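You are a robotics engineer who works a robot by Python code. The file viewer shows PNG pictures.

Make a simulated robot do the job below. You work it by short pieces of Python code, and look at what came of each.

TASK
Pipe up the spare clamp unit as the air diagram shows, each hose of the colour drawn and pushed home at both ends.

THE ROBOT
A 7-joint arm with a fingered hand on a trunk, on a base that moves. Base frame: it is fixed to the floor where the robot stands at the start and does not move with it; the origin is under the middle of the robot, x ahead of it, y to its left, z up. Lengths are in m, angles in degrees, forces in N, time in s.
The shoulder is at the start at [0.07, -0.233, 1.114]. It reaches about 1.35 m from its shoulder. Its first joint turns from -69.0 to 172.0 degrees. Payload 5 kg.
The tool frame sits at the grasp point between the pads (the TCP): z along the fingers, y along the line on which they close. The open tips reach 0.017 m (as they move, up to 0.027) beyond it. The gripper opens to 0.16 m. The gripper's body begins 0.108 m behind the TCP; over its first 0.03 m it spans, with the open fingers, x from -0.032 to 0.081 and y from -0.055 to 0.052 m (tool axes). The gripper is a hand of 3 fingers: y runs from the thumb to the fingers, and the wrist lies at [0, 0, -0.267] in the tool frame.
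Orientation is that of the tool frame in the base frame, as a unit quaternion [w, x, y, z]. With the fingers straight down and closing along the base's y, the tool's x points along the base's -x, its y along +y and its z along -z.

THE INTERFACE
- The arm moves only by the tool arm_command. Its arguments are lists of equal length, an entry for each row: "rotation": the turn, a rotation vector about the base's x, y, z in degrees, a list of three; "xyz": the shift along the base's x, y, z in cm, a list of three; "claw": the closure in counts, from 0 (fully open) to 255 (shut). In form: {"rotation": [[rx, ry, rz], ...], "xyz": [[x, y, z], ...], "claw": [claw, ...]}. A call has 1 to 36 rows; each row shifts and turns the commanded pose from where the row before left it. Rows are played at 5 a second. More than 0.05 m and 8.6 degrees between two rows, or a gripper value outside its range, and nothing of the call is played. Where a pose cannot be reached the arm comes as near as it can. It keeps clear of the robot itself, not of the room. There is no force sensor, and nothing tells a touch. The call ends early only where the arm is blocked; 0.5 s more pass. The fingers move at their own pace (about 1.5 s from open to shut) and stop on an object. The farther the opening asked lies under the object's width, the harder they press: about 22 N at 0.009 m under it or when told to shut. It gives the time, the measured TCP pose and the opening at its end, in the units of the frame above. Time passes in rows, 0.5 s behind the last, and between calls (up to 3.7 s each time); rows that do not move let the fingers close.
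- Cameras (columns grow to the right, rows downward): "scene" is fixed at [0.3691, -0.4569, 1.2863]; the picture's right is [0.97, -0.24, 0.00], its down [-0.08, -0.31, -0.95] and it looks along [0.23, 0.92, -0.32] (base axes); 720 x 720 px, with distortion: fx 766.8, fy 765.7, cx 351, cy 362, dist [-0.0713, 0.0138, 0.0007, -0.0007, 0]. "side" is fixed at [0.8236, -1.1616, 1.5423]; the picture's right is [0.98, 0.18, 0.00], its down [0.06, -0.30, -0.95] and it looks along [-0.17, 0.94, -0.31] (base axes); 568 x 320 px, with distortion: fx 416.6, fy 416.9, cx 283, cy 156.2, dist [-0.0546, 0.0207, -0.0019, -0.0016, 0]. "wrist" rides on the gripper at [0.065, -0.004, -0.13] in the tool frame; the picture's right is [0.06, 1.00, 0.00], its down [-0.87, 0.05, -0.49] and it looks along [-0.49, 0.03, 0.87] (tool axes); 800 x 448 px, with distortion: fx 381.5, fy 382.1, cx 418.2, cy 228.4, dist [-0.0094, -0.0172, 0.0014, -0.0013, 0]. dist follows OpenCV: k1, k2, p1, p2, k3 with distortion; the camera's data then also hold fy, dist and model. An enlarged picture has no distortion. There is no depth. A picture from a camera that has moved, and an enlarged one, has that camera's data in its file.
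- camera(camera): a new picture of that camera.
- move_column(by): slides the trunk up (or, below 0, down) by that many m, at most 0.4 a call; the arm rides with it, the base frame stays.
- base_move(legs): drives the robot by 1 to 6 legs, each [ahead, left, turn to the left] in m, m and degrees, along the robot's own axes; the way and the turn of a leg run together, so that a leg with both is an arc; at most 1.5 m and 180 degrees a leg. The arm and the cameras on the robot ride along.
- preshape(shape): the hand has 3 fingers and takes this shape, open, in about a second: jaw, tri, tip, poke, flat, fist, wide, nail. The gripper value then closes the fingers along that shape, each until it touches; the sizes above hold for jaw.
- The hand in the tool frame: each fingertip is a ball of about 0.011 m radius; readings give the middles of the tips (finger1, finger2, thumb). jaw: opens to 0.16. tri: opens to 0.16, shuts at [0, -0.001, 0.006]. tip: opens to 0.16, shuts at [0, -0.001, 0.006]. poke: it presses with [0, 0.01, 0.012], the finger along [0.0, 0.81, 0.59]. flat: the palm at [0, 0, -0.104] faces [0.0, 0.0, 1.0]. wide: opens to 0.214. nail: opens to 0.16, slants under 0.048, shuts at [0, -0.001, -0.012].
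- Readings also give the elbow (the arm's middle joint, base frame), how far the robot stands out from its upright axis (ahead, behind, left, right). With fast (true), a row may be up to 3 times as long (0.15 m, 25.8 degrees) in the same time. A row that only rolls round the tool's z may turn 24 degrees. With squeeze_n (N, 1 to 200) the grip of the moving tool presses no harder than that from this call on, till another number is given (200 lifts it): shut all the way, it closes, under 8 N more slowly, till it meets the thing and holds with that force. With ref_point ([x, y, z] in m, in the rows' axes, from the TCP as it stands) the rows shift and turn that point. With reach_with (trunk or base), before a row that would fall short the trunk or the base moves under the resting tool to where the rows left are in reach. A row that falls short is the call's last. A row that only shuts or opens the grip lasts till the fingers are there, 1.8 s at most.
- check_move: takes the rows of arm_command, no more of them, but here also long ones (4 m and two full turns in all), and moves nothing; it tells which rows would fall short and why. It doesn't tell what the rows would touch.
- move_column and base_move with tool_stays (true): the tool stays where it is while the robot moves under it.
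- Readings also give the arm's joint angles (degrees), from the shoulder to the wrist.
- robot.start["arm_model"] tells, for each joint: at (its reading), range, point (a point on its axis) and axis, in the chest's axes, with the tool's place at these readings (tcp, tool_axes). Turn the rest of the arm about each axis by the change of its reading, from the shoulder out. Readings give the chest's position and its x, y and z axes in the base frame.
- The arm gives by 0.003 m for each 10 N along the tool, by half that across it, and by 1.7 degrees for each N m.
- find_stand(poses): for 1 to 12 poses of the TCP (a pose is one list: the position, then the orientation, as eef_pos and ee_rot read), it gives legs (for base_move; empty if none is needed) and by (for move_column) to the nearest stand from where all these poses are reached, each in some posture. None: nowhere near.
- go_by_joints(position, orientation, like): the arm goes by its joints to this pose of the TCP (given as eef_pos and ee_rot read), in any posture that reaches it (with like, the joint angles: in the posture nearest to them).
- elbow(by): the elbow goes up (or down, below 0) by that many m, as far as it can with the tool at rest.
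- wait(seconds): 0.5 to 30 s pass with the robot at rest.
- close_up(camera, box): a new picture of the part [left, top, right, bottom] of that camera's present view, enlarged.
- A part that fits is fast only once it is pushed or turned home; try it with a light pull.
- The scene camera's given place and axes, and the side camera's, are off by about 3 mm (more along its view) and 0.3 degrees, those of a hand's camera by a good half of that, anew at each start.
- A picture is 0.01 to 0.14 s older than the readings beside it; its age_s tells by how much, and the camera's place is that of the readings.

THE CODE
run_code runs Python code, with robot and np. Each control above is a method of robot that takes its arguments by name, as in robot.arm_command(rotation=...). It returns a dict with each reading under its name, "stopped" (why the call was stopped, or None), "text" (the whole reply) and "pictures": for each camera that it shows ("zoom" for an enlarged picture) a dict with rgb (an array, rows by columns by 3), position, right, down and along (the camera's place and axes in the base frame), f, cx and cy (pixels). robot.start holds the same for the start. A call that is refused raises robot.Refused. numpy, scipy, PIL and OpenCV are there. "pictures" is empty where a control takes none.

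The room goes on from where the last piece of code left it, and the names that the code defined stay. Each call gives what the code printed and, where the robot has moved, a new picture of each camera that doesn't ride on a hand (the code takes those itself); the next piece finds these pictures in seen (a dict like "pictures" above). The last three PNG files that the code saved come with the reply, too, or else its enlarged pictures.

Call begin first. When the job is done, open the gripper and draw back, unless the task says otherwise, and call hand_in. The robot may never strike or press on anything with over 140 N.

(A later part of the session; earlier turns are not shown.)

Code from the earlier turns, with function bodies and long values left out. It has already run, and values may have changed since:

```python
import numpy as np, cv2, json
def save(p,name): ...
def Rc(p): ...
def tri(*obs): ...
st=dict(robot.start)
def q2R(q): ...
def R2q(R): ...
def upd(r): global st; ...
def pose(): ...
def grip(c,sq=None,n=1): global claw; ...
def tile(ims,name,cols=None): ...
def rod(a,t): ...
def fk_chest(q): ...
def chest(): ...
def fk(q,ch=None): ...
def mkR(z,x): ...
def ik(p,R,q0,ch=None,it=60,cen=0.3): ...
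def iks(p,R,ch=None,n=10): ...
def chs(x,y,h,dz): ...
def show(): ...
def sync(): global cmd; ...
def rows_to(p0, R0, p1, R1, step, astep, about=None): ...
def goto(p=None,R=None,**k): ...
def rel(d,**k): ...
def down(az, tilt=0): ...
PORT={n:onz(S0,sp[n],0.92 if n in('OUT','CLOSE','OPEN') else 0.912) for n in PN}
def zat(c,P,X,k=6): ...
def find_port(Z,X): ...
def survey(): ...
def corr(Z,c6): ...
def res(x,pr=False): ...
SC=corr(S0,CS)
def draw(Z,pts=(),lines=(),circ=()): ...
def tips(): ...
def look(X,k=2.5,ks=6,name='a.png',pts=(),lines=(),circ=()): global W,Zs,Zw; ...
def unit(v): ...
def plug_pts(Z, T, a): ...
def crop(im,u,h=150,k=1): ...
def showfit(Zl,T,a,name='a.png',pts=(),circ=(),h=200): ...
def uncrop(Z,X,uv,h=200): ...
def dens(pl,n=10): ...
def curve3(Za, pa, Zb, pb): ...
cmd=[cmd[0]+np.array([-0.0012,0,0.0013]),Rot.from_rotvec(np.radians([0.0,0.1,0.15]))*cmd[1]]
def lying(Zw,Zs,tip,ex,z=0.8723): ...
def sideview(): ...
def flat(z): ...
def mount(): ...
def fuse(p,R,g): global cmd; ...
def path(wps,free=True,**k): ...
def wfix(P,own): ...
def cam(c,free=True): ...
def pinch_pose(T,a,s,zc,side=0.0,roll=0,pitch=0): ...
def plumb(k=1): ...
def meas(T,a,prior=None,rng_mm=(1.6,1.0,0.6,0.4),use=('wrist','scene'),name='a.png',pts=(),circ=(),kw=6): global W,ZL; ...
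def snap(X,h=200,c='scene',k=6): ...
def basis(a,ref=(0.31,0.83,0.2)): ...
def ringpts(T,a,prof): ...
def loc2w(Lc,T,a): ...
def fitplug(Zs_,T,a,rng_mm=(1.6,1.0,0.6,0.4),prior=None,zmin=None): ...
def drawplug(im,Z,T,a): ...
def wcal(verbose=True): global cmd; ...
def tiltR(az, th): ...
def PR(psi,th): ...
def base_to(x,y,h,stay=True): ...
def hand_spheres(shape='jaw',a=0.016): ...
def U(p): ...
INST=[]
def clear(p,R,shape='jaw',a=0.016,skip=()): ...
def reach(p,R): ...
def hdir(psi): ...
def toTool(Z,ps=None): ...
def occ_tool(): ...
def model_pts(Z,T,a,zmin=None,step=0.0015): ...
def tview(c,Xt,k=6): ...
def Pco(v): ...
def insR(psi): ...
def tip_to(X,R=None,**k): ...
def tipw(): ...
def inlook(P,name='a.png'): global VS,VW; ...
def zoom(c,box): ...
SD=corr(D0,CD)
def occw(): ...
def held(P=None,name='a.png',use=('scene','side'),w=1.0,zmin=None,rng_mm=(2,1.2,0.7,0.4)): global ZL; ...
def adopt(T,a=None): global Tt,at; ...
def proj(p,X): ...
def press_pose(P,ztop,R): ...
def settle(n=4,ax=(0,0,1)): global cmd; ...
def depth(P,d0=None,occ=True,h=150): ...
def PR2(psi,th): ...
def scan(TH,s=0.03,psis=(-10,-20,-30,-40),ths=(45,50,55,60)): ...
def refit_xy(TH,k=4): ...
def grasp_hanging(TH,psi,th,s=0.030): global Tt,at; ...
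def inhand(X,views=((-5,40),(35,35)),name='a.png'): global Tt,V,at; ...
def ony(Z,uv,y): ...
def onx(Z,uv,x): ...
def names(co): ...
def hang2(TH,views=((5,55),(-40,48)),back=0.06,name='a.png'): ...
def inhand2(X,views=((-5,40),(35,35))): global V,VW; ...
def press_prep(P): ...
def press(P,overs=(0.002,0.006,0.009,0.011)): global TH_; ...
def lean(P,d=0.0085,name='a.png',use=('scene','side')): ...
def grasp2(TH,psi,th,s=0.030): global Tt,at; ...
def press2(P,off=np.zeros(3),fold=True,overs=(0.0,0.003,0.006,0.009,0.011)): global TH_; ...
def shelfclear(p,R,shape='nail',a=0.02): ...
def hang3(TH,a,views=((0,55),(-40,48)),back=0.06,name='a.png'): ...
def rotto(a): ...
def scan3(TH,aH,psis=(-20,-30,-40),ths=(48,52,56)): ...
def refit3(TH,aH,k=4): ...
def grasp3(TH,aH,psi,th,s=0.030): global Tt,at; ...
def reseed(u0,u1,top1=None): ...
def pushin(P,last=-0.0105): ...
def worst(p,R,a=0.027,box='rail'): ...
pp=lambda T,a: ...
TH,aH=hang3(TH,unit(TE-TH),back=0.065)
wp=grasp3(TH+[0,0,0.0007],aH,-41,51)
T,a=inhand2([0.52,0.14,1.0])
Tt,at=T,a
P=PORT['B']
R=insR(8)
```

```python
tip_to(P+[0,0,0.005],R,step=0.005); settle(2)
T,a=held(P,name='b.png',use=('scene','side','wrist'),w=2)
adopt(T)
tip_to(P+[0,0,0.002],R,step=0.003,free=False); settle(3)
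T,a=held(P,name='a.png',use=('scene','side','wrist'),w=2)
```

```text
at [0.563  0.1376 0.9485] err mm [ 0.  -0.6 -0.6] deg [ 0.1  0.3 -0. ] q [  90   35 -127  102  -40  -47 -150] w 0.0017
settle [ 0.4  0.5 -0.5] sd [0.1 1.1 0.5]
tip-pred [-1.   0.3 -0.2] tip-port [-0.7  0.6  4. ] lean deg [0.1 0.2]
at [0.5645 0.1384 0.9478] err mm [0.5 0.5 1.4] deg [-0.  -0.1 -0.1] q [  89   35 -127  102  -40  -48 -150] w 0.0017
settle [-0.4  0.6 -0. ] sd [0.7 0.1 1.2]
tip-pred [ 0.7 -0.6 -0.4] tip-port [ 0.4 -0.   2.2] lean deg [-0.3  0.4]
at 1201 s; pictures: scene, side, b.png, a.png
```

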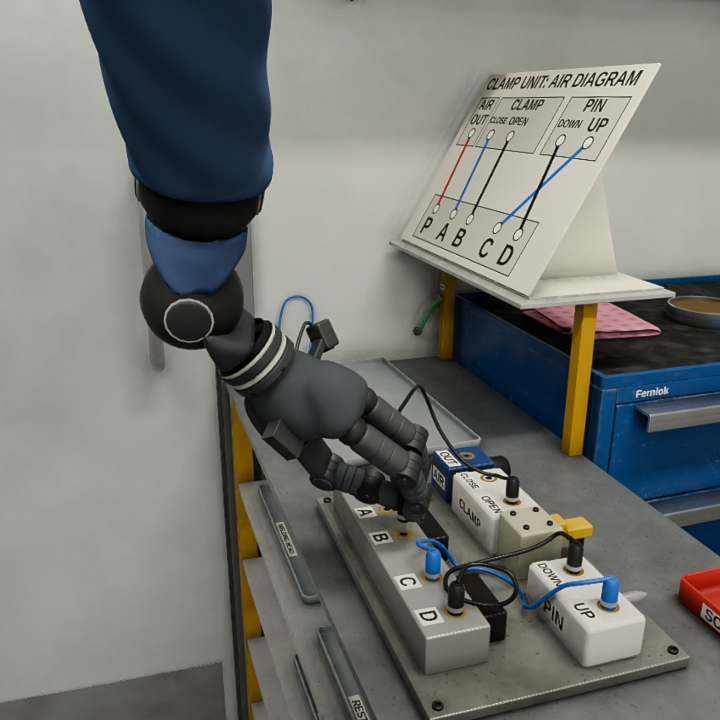

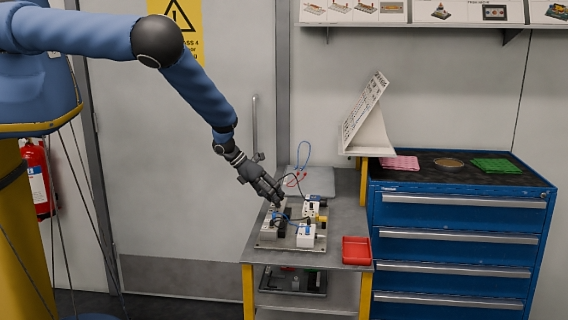

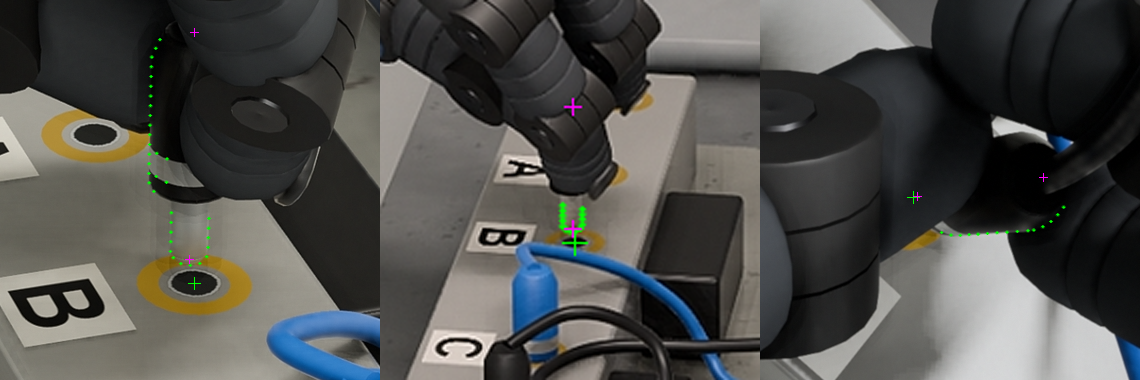

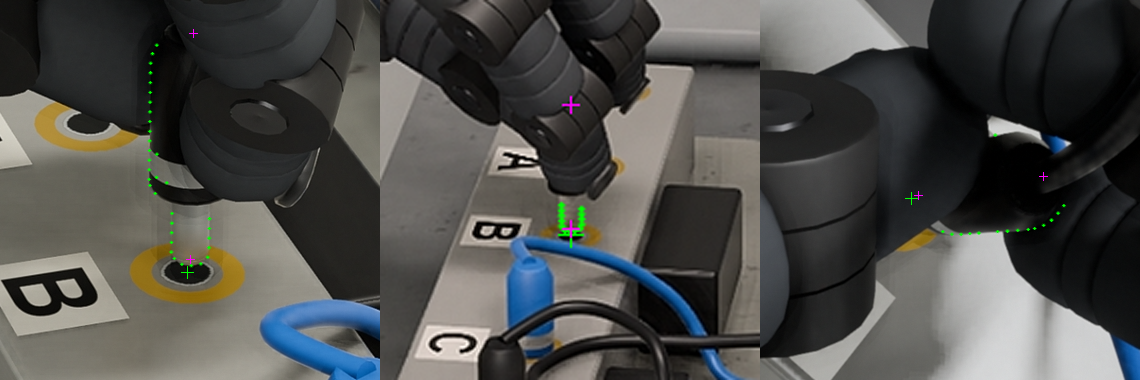

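```python
adopt(T); d=pushin(P)
```

```text
at [0.5635 0.1382 0.9461] err mm [ 0.3 -0.4  1.1] deg [ 0.  0. -0.] q [  89   35 -128  102  -39  -48 -150] w 0.0017
at [0.5635 0.1368 0.9423] err mm [ 0.3 -1.8  1.6] deg [ 0. -0.  0.] q [  89   35 -128  102  -39  -48 -150] w 0.0017
depth 3.2 (score 8.9)
at [0.5635 0.1379 0.9363] err mm [ 0.3 -0.7  2.1] deg [-0.  -0.1  0.2] q [  89   35 -128  101  -38  -48 -151] w 0.0018
depth 7.8 (score 8.5)
[[0.0147, 0.0031, 0.0032], [-0.0154, 0.014, 0.0072], [-0.0002, -0.0099, 0.0035]]
at 1204 s; pictures: scene, side, a.png
```

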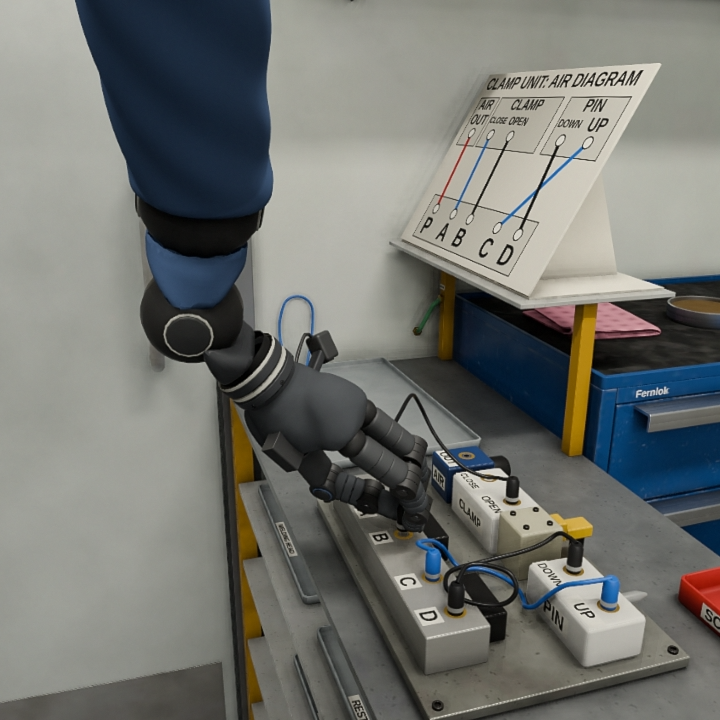

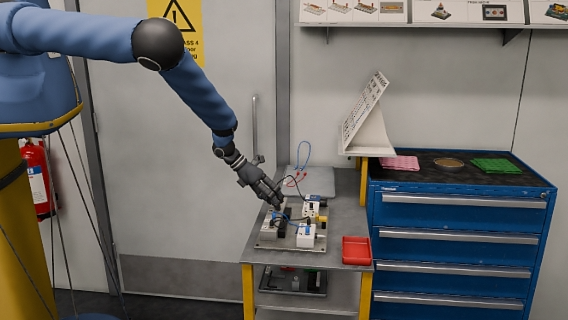

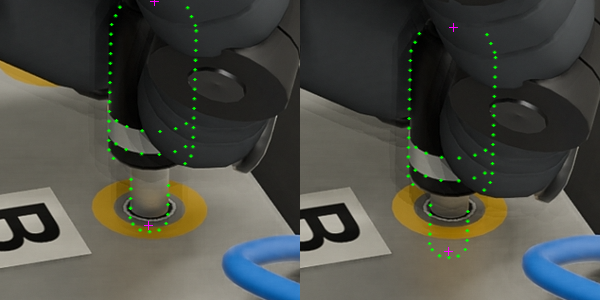

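```python
tip_to(P+[0,0,-0.0085],step=0.002,free=False)
grip(238); grip(226); rel([0,0,0.002],step=0.002,free=False); grip(210); rel([0,0,0.003],step=0.002,free=False); grip(195)
d,im1=depth(P)
print([np.round((t-P)*1000,1) for t in tips()])
look(np.array([0.60,0.14,0.95]),1.0,2.5)
```

```text
at [0.5634 0.1376 0.9366] err mm [ 0.2 -1.   0.4] deg [ 0.1 -0.   0.2] q [  89   35 -128  101  -38  -48 -151] w 0.0017
at [0.5632 0.138  0.9387] err mm [-0.  -0.6  0.5] deg [ 0.1 -0.   0.2] q [  89   35 -128  101  -39  -48 -151] w 0.0194
at [0.5631 0.138  0.9428] err mm [-0.1 -0.6  1.6] deg [ 0.1 -0.   0.2] q [  89   35 -128  102  -39  -48 -150] w 0.029
depth 7.3 (score 12.2)
[array([26.5, -0.6, 46.2]), array([ 11.4, -23. ,  31.3]), array([-16.4,  30. ,  13.8])]
at 1208 s; pictures: scene, side, a.png
```

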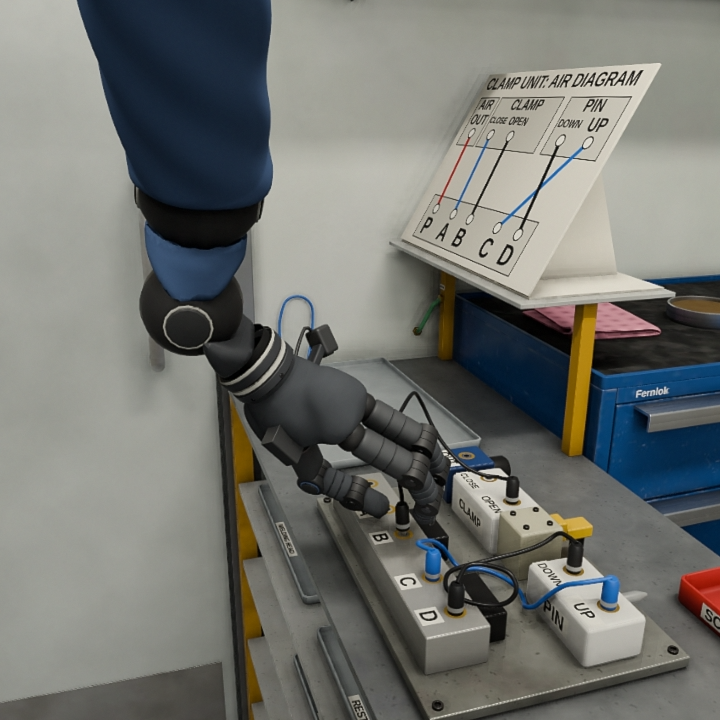

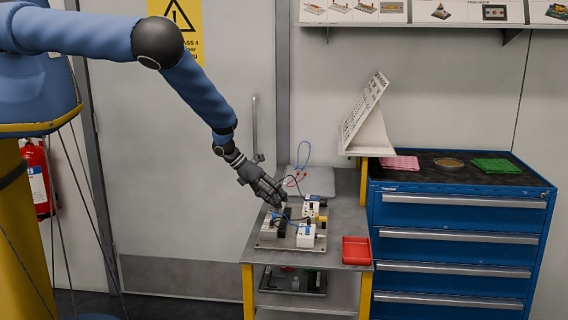

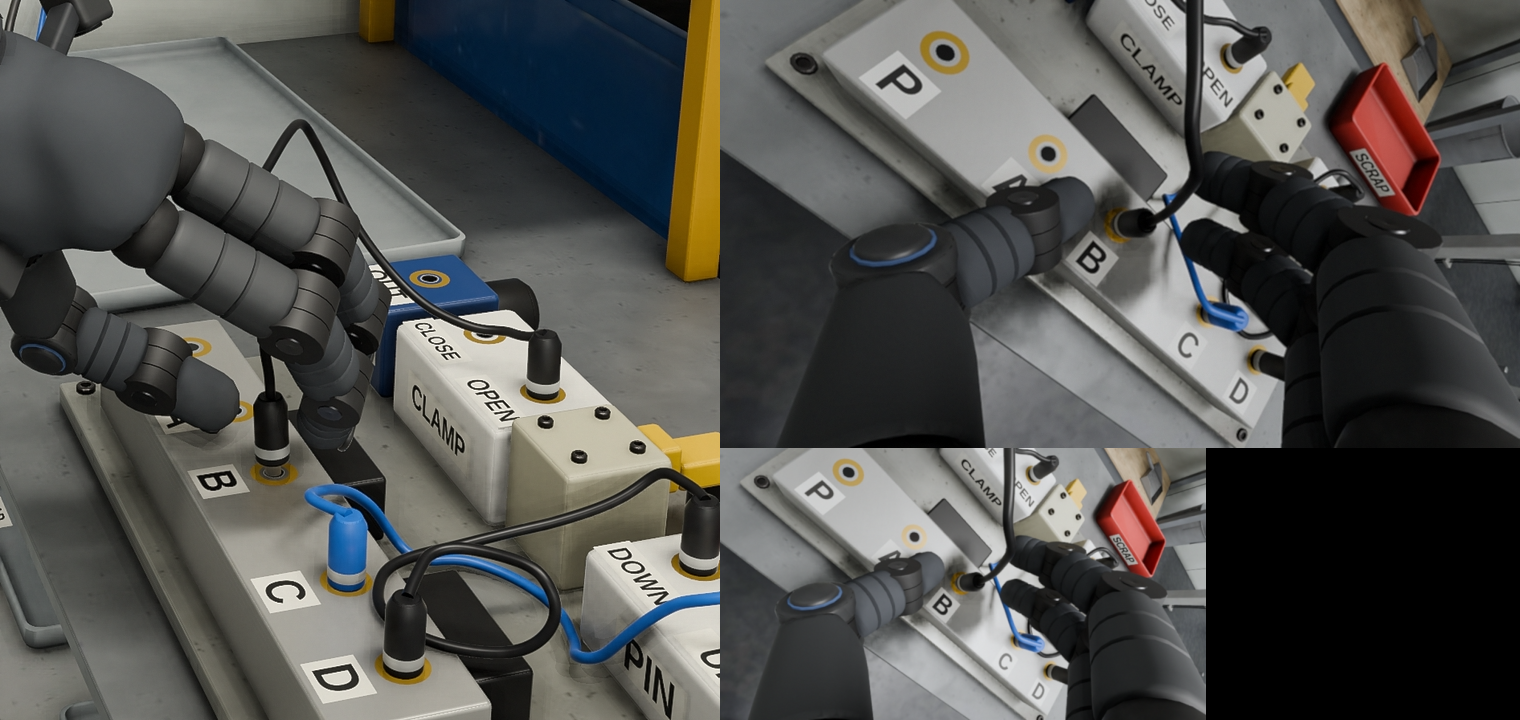

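```python
rel([-0.007,-0.014,0.005],step=0.004,free=False)
rel([-0.05,-0.004,0.02],step=0.006,free=False)
d,im=depth(P)
rel([-0.04,0,0.04],step=0.01)
d,im=depth(P)
look(np.array([0.61,0.15,0.97]),1.0,2.5)
```

```text
at [0.5565 0.1235 0.948 ] err mm [ 0.4 -1.1  1.4] deg [ 0.1 -0.   0.2] q [  90   36 -128  103  -39  -49 -151] w 0.0384
at [0.5057 0.1205 0.968 ] err mm [-0.4 -0.1  1.4] deg [ 0.1 -0.   0.2] q [  90   37 -127  110  -45  -53 -144] w 0.0384
depth 7.3 (score 12.6)
at [0.4651 0.1199 1.0061] err mm [-1.  -0.7 -0.5] deg [ 0.1 -0.   0.2] q [  92   37 -125  117  -56  -55 -134] w 0.0384
depth 7.3 (score 12.7)
at 1214 s; pictures: scene, side, a.png
```

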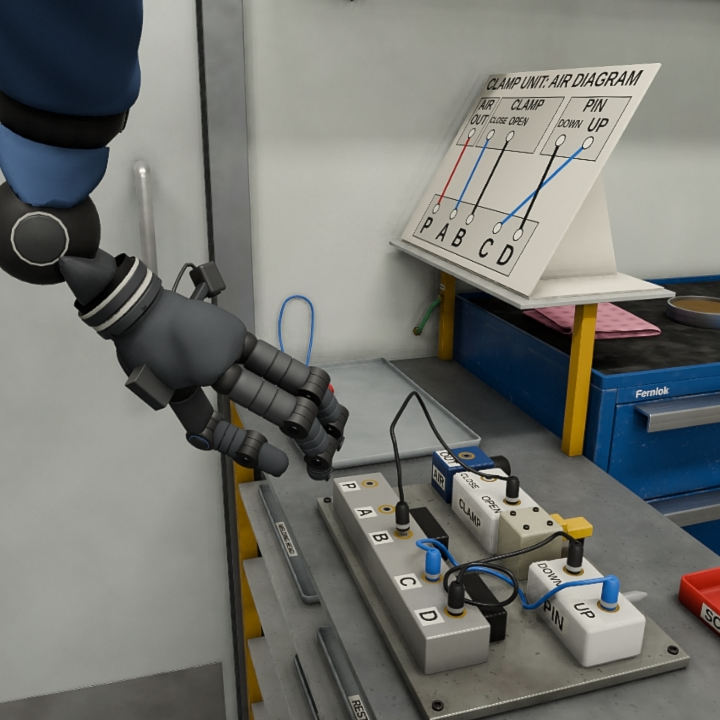

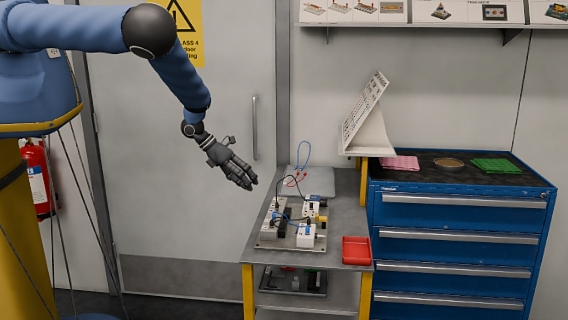

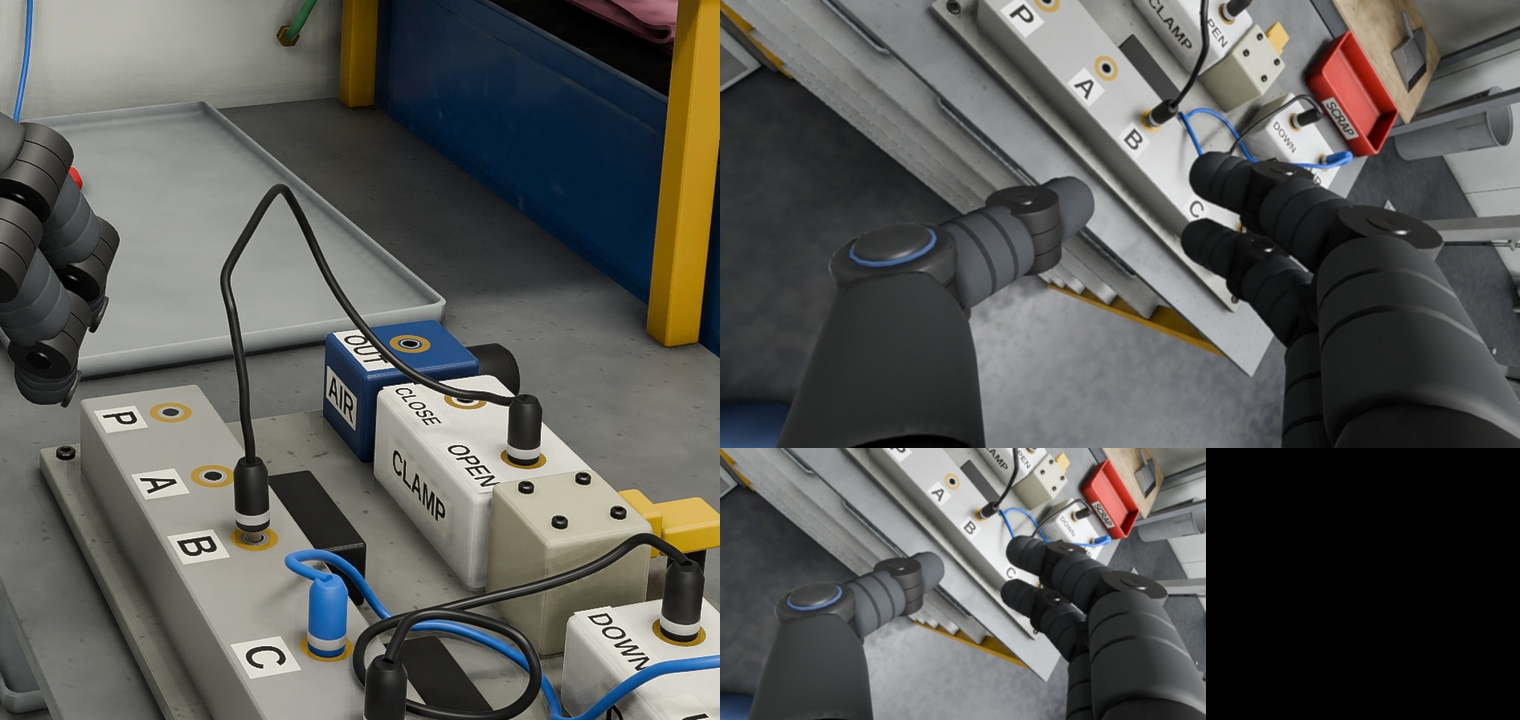

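```python
grip(255,sq=200)
R=down(0); z0=P[2]+0.0392-0.009
goto([0.46,0.22,1.03],R,step=0.015,astep=4)
goto([0.50,0.26,1.0],step=0.015,verbose=False)
goto([0.577,0.26,0.972],step=0.012,verbose=False)
goto([0.578,0.17,0.972],step=0.008); 
im1=zat('scene',SC,np.array([0.61,0.13,0.97]),2.5)['rgb']
goto([0.576,0.125,0.972],step=0.006); settle(2)
d,im=depth(P)
look(np.array([0.61,0.13,0.97]),1.0,2.5); save(im1,'b.png')
```

```text
at [0.461  0.2185 1.032 ] err mm [ 1.  -1.5  2. ] deg [ 0.1  0.2 -0.1] q [  91   29 -108   92  -72    0  -97] w 0.0001
at [0.5793 0.1707 0.972 ] err mm [1.3 0.7 0. ] deg [ 0.1 -0.1  0.1] q [  87   27 -113   73  -66    4 -113] w 0.0001
at [0.5762 0.1255 0.971 ] err mm [ 0.2  0.5 -1. ] deg [ 0.1 -0.1  0. ] q [  87   31 -113   76  -65    3 -114] w 0.0001
settle [ 1.4 -1.8  1.2] sd [0.8 0.6 0.4]
depth 8.3 (score 13.5)
at 1231 s; pictures: scene, side, a.png, b.png
```

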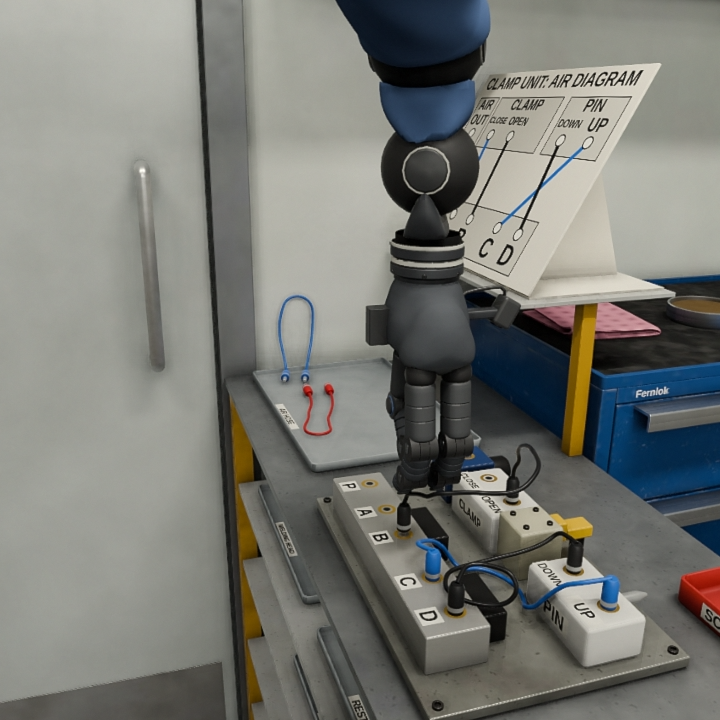

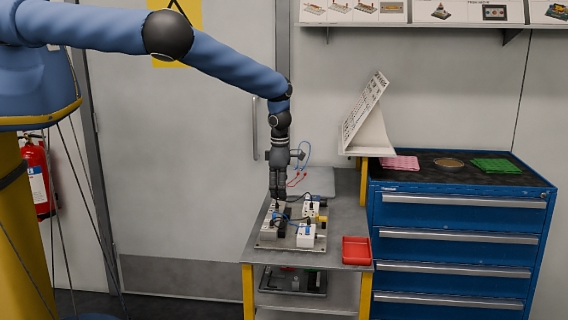

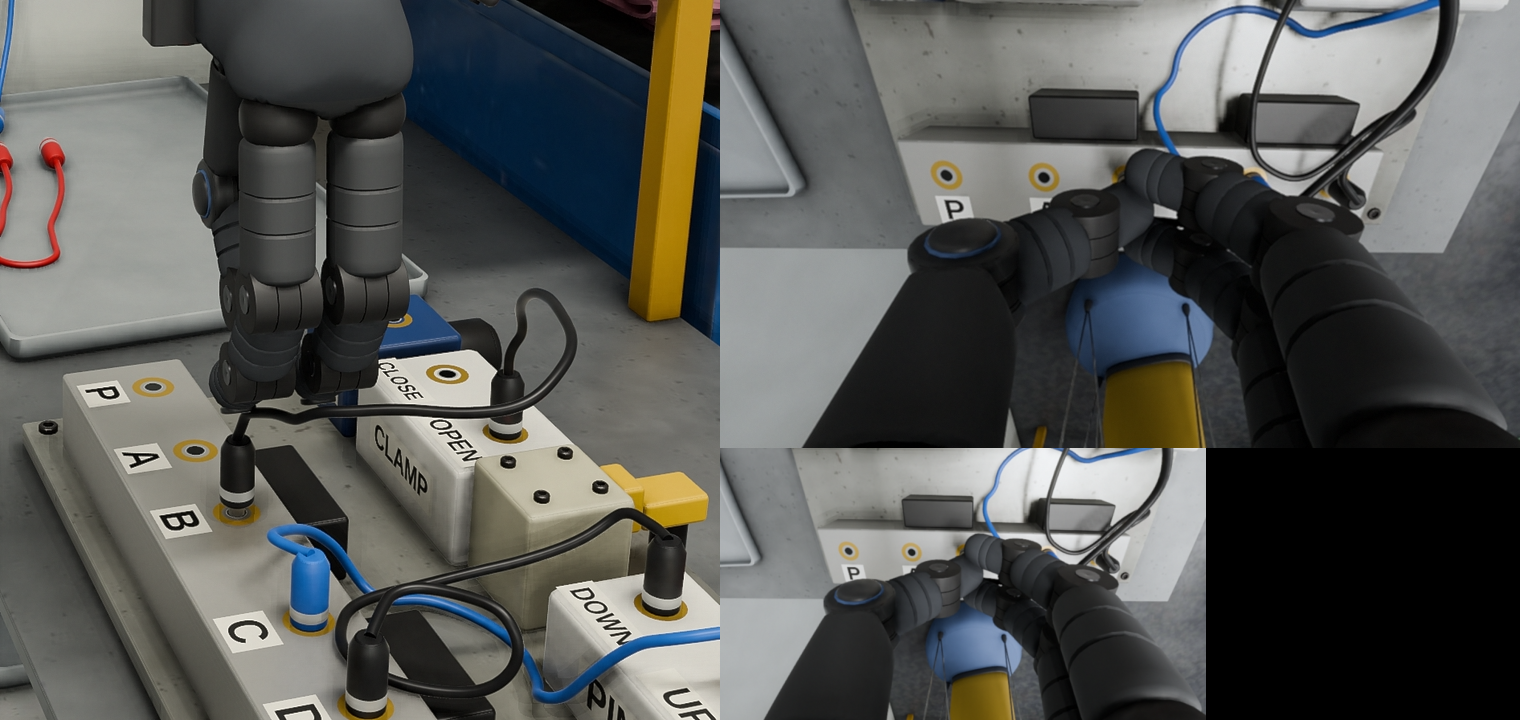

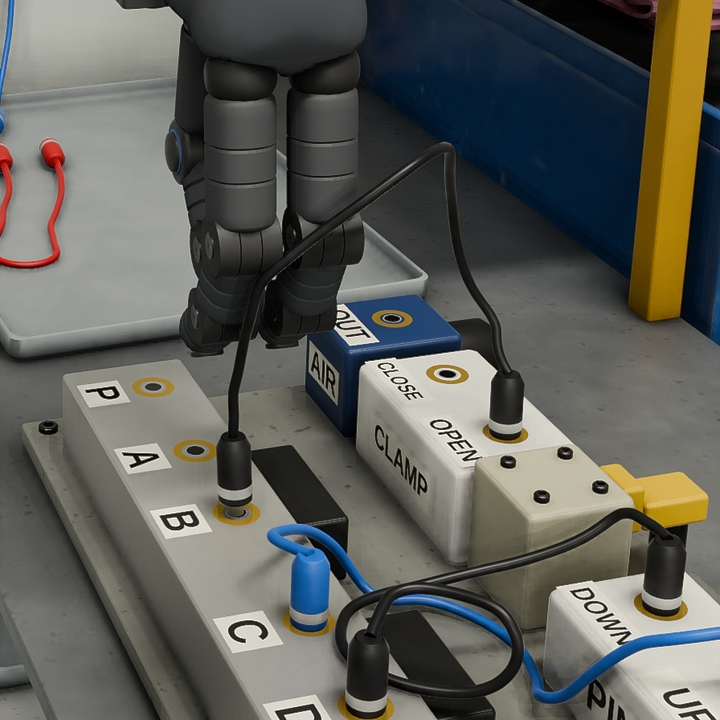

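```python
t=st['fingertips'][2]; TH_=np.array([t[0],t[1],0.0025]); print(t)
goto(press_pose(P,z0+0.014,R),step=0.004); settle(3)
d=press2(P)
rel([0,0.03,0.03],step=0.01)
look(np.array([0.61,0.13,0.94]),1.0,2.5)
```

```text
[0.0, -0.0058, 0.0033]
at [0.565  0.1246 0.9666] err mm [-0.1 -0.1 -1.5] deg [-0.1 -0.1  0. ] q [  87   32 -113   78  -65    2 -113] w 0.0001
settle [-0.3 -0.2 -1.6] sd [0.1 0.1 0.5]
lean [-2.5 -0.8] depth 7.3 top off [-1.6 -0.5]
at [0.5653 0.1259 0.9582] err mm [0.2 1.2 4.1] deg [ 0.  -0.1  0. ] q [  86   32 -113   77  -64    2 -114] w 0.0001
depth 7.9 (score 12.7)
lean [-2.8 -0.7] depth 7.4 top off [-1.8 -0.4]
at [0.5655 0.1262 0.9575] err mm [0.4 1.5 6.4] deg [0.3 0.  0. ] q [  86   32 -113   77  -64    2 -114] w 0.0001
depth 8.6 (score 13.0)
lean [-2.3 -0. ] depth 8.3 top off [-1.4  0. ]
at [0.5655 0.1257 0.9545] err mm [0.4 1.  6.4] deg [ 0.  -0.2  0. ] q [  86   31 -113   76  -64    2 -114] w 0.0001
depth 10.0 (score 13.2)
lean [-2.  -0.9] depth 9.5 top off [-1.2 -0.5]
at [0.5674 0.1258 0.9498] err mm [2.3 1.1 4.7] deg [ 0.  -0.1  0. ] q [  86   31 -113   76  -64    2 -114] w 0.0001
depth 13.9 (score 13.3)
at [0.5676 0.1261 0.9496] err mm [2.5 1.4 6. ] deg [ 0.2 -0.2  0. ] q [  86   31 -113   76  -64    2 -114] w 0.0001
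at [0.5645 0.1251 0.9965] err mm [-0.6  0.4  2.4] deg [-0.2  0.2  0. ] q [  88   32 -112   79  -67    3 -113] w 0.0001
depth 13.8 (score 13.5)
at [0.5654 0.1552 1.0251] err mm [0.3 0.5 1. ] deg [-0.2  0.2  0. ] q [  90   30 -111   79  -69    4 -111] w 0.0001
at 1244 s; pictures: scene, side, b.png, a.png
```

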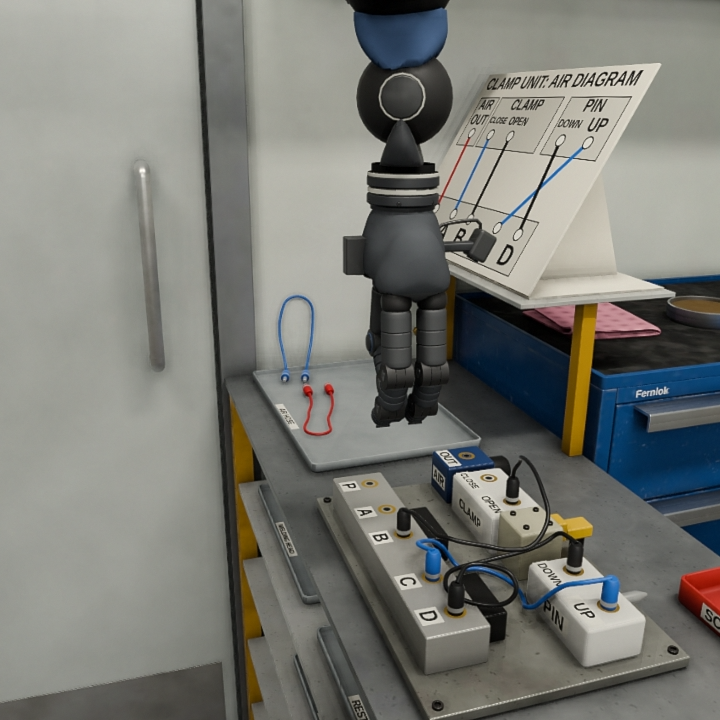

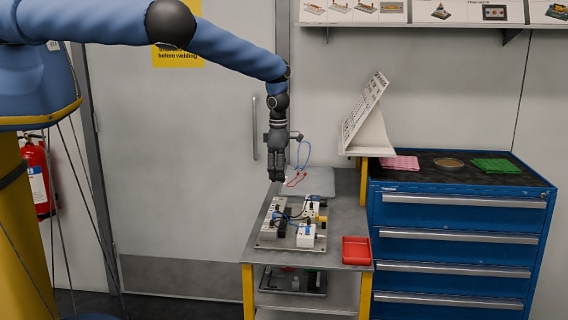

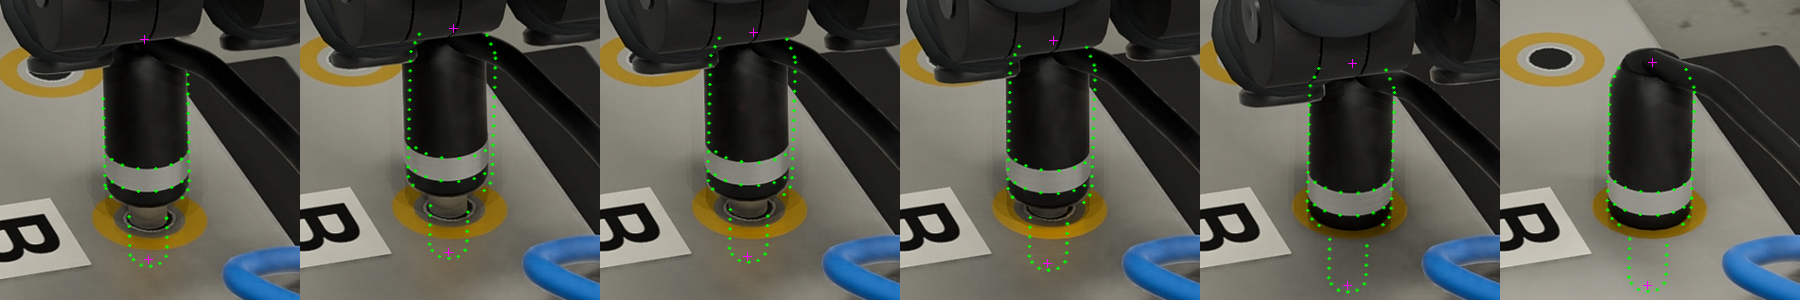

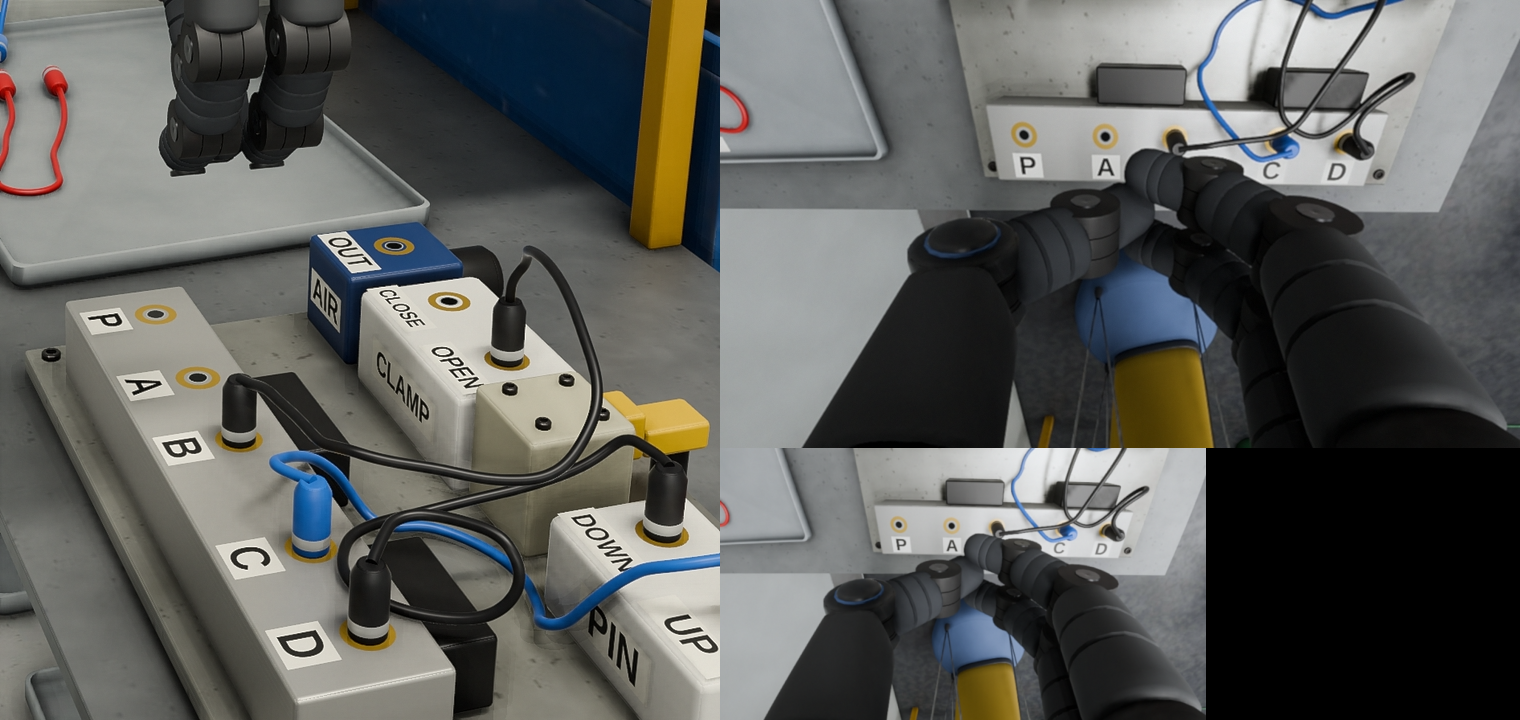

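```python
INST.append('B')
goto([0.56,0.22,1.06],down(-30),step=0.02,astep=5)
base_to(-0.22,0.25,20)
grip(150)
goto([0.56,0.42,1.02],down(-90,-10),step=0.025,astep=6)
goto([0.56,0.60,0.96],down(-90,-20),step=0.02,astep=5); settle(2); print(st['elbow'])
look(np.array([0.56,0.72,0.92]),1.3,6)
```

```text
at [0.5594 0.2208 1.0612] err mm [-0.6  0.8  1.2] deg [0.  0.1 0.1] q [  93   25 -112   77  -70    7  -78] w 0.0001
base [-0.2176, 0.2471, 19.6] tool err [-1.8 -3.5  3. ] q [  94.   46. -112.  106.  -71.   -2.  -72.] elbow [0.4404, -0.1661, 1.5739]
at [0.5613 0.4203 1.0211] err mm [1.3 0.3 1.1] deg [ 0.1  0.3 -0.1] q [  85   33 -102   95  -66   -4   -9] w 0.065
at [0.5603 0.5975 0.9602] err mm [ 0.3 -2.5  0.2] deg [-0.4 -0.2 -0.2] q [ 77  21 -98  81 -56  -6 -13] w 0.065
settle [-1.4 -0.5  0.7] sd [0.8 0.1 0.5]
[0.471, 0.0721, 1.4181]
at 1258 s; pictures: scene, side, a.png
```

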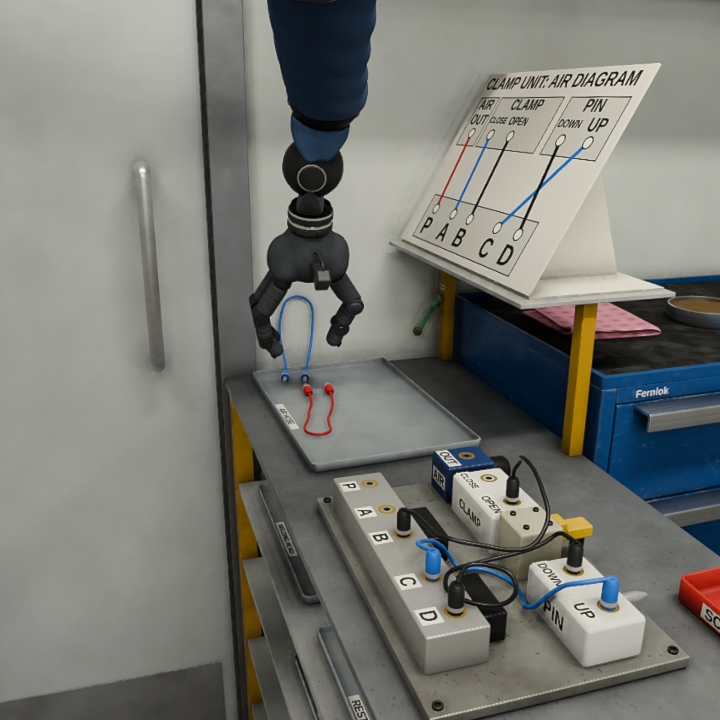

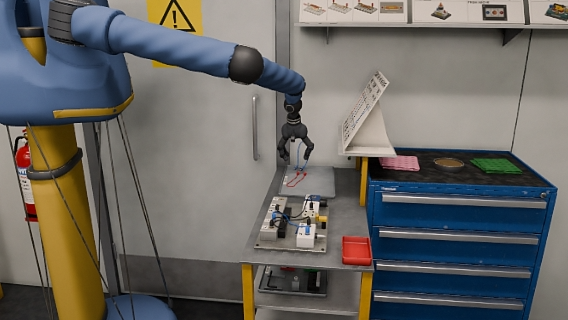

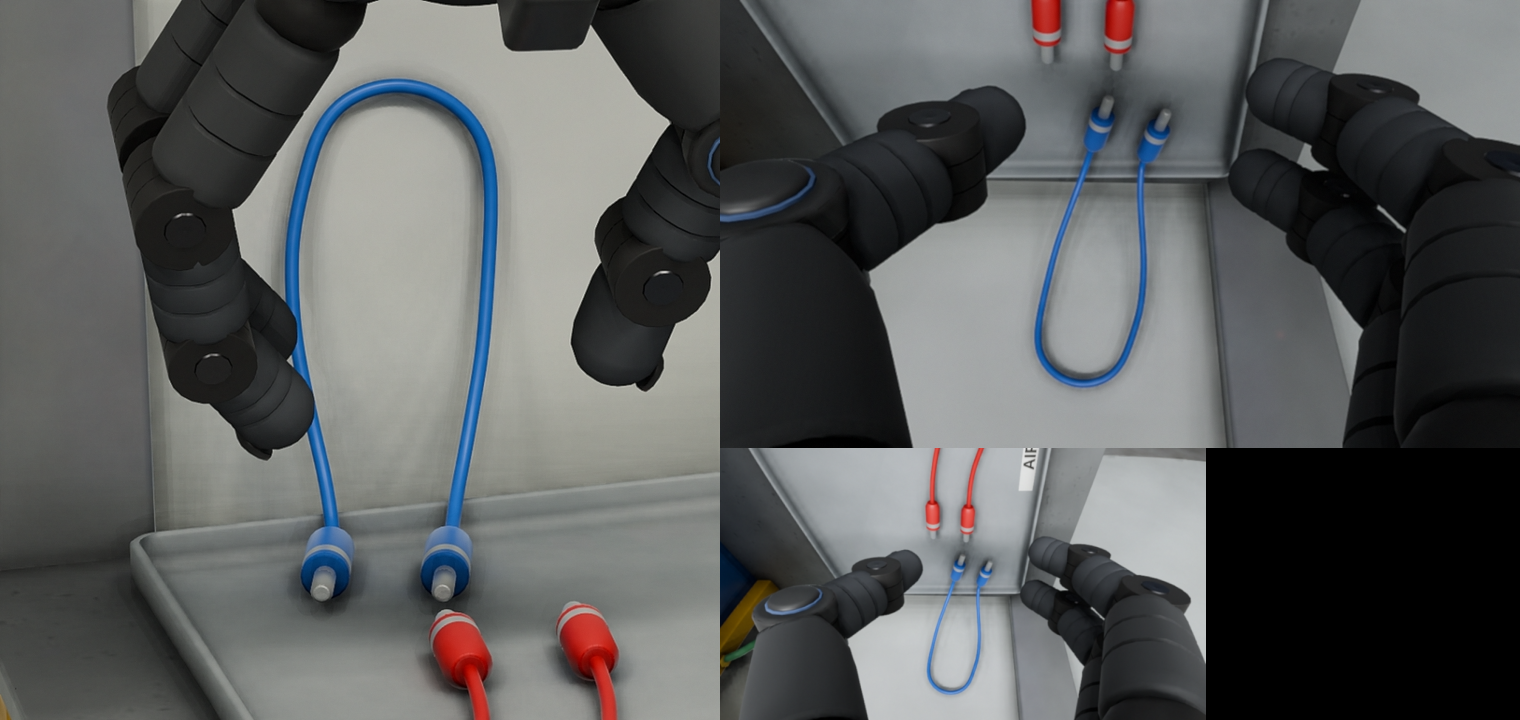

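```python
goto([0.66,0.56,0.98],down(-65,-20),step=0.02,astep=5); settle(2)
X=np.array([0.56,0.72,0.92])
Zs=zat('scene',SC,X,6); Zd=zat('side',SD,X,6); W=cam('wrist'); Zw=zat('wrist',W,X,2)
out=np.zeros((768,1520,3),np.uint8); out[:720,:720]=Zs['rgb']; out[:448,720:]=Zw['rgb']; out[448:,720:720+568]=Zd['rgb']; save(out,'a.png')
```

```text
at [0.6601 0.56   0.9802] err mm [0.1 0.  0.2] deg [0.4 0.2 0.1] q [  82   17 -104   62  -58   16  -48] w 0.065
settle [ 0.4 -0.4 -0.2] sd [0.5 0.3 0.3]
Traceback (most recent call last):
  File "code196", line 4, in <module>
    out=np.zeros((768,1520,3),np.uint8); out[:720,:720]=Zs['rgb']; out[:448,720:]=Zw['rgb']; out[448:,720:720+568]=Zd['rgb']; save(out,'a.png')
                                                                                             ~~~^^^^^^^^^^^^^^^^^^
ValueError: could not broadcast input array from shape (319,568,3) into shape (320,568,3)
at 1260 s; pictures: scene, side, 2531_zoom.png, 2532_zoom.png, 2534_zoom.png
```

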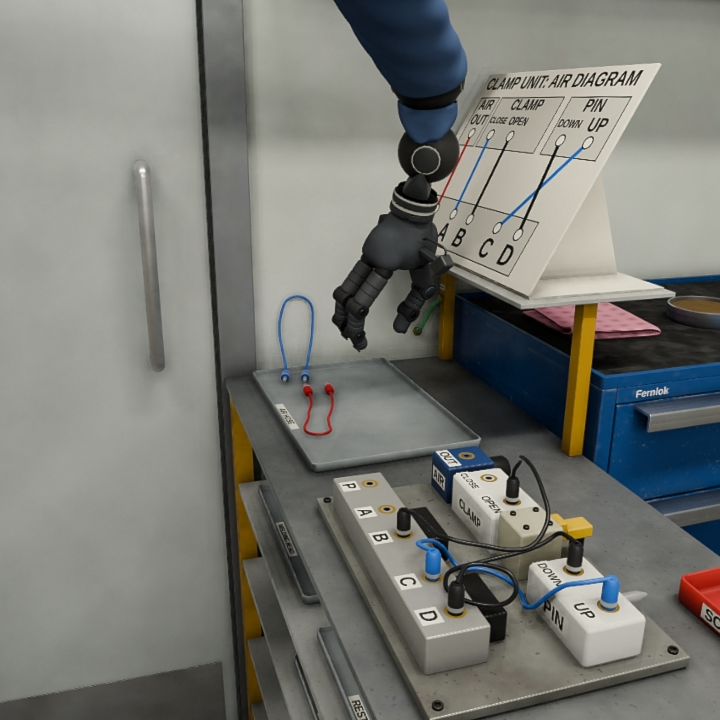

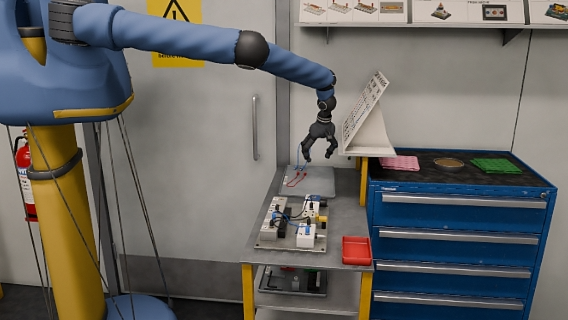

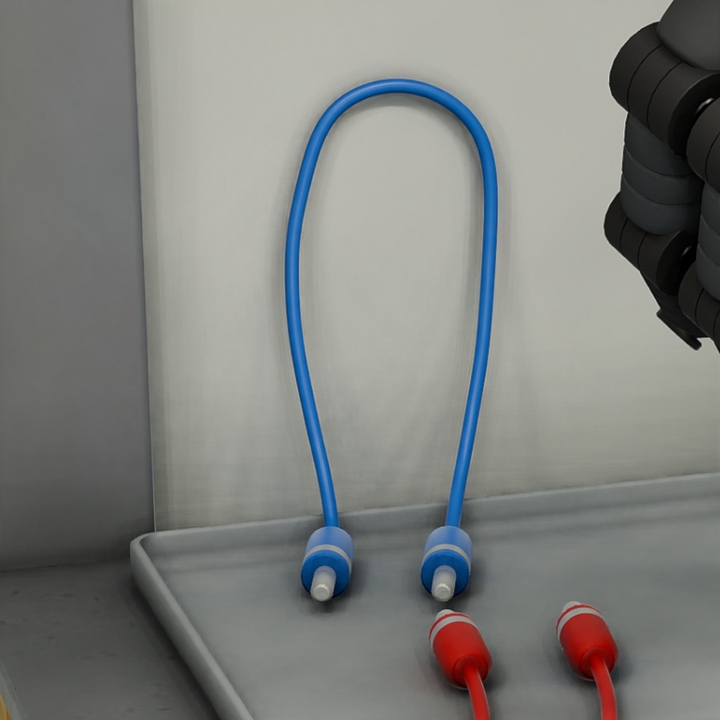

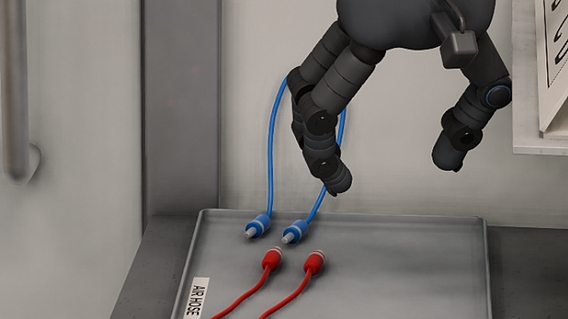

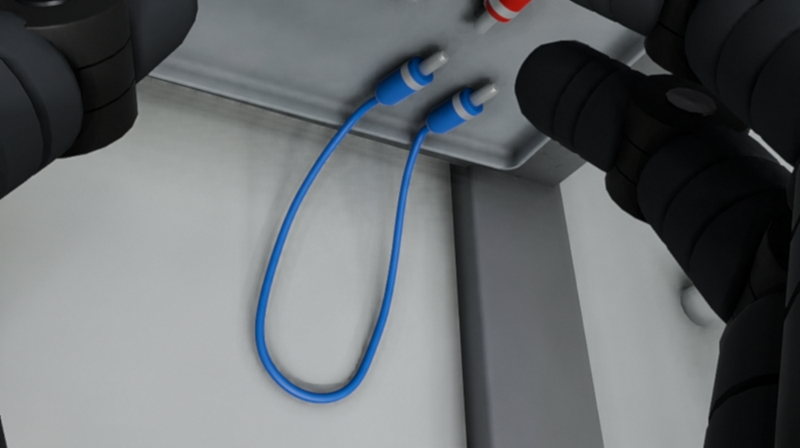

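```python
print(shelfclear(cmd[0],cmd[1],'jaw',0.044))
ps=np.array([(453,526),(459,480),(469,430),(480,370),(487,300),(490,230),(488,170),(475,128)],float)
pw=np.array([(375,101),(350,123),(325,155),(300,195),(280,240),(265,290),(260,335),(266,360)],float)
Cv=curve3(Zw,pw,Zs,ps); print(np.round(Cv[::2],4))
ps=np.array([(332,526),(326,485),(315,435),(301,370),(293,300),(295,230),(306,170),(325,122)],float)
pw=np.array([(426,129),(415,150),(407,180),(399,225),(392,275),(384,315),(370,355),(355,383)],float)
Cw=curve3(Zw,pw,Zs,ps); print(np.round(Cw[::2],4))
print('tips',tri((Zs,(443,592)),(Zw,(443,57))),tri((Zs,(322,592)),(Zw,(494,90))))
print('wall',tri((Zs,(155,528)),(Zw,(452,163))), 'apex',tri((Zs,(392,87)),(Zw,(315,398))))
goto([0.60,0.56,0.98],down(-85,-20),step=0.02,astep=5)
```

```text
(10.9, 150.2)
[[0.5815 0.7015 0.8756 0.7156]
 [0.5833 0.7127 0.8747 0.0356]
 [0.5857 0.721  0.8779 0.0719]
 [0.5882 0.7277 0.8829 0.1339]
 [0.591  0.7328 0.8894 0.0415]
 [0.5936 0.7373 0.8963 0.0216]
 [0.5961 0.7414 0.9033 0.0214]
 [0.5981 0.7451 0.9106 0.0249]
 [0.5998 0.7484 0.9181 0.0135]
 [0.6011 0.7512 0.9257 0.0252]
 [0.6021 0.7536 0.9335 0.1028]
 [0.603  0.7555 0.9414 0.2201]
 [0.6035 0.7574 0.9486 0.1744]
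 [0.6036 0.7584 0.9567 0.0493]
 [0.6027 0.7594 0.9639 0.1706]
 [0.6005 0.7596 0.9709 0.2246]]
[[0.5499 0.7095 0.8751 1.1124]
 [0.5501 0.7176 0.8773 0.2209]
 [0.55   0.723  0.8838 0.2305]
 [0.5494 0.7281 0.8897 0.0125]
 [0.5485 0.7328 0.8959 0.2775]
 [0.5477 0.7371 0.9028 0.0364]
 [0.5469 0.7411 0.9093 0.2375]
 [0.5464 0.7442 0.9168 0.0486]
 [0.5461 0.747  0.9237 0.2409]
 [0.5462 0.749  0.9315 0.0487]
 [0.5467 0.7509 0.9386 0.2003]
 [0.5478 0.7523 0.9465 0.1486]
 [0.5491 0.7541 0.9534 0.0021]
 [0.5509 0.7559 0.9602 0.0984]
 [0.5533 0.7575 0.9668 0.174 ]
 [0.5563 0.7588 0.9733 0.2436]]
tips (array([0.5707, 0.6631, 0.8722]), array([0.0006, 0.0006])) (array([0.5397, 0.6703, 0.8725]), array([0.0008, 0.0008]))
wall (array([0.5078, 0.7491, 0.8618]), array([0.0042, 0.0042])) apex (array([0.5767, 0.758 , 0.9856]), array([0.0004, 0.0004]))
at [0.6002 0.5605 0.9796] err mm [ 0.2  0.5 -0.4] deg [ 0.1 -0.3  0.3] q [ 79  23 -98  79 -57  -1 -22] w 0.0651
at 1261 s; pictures: scene, side
```

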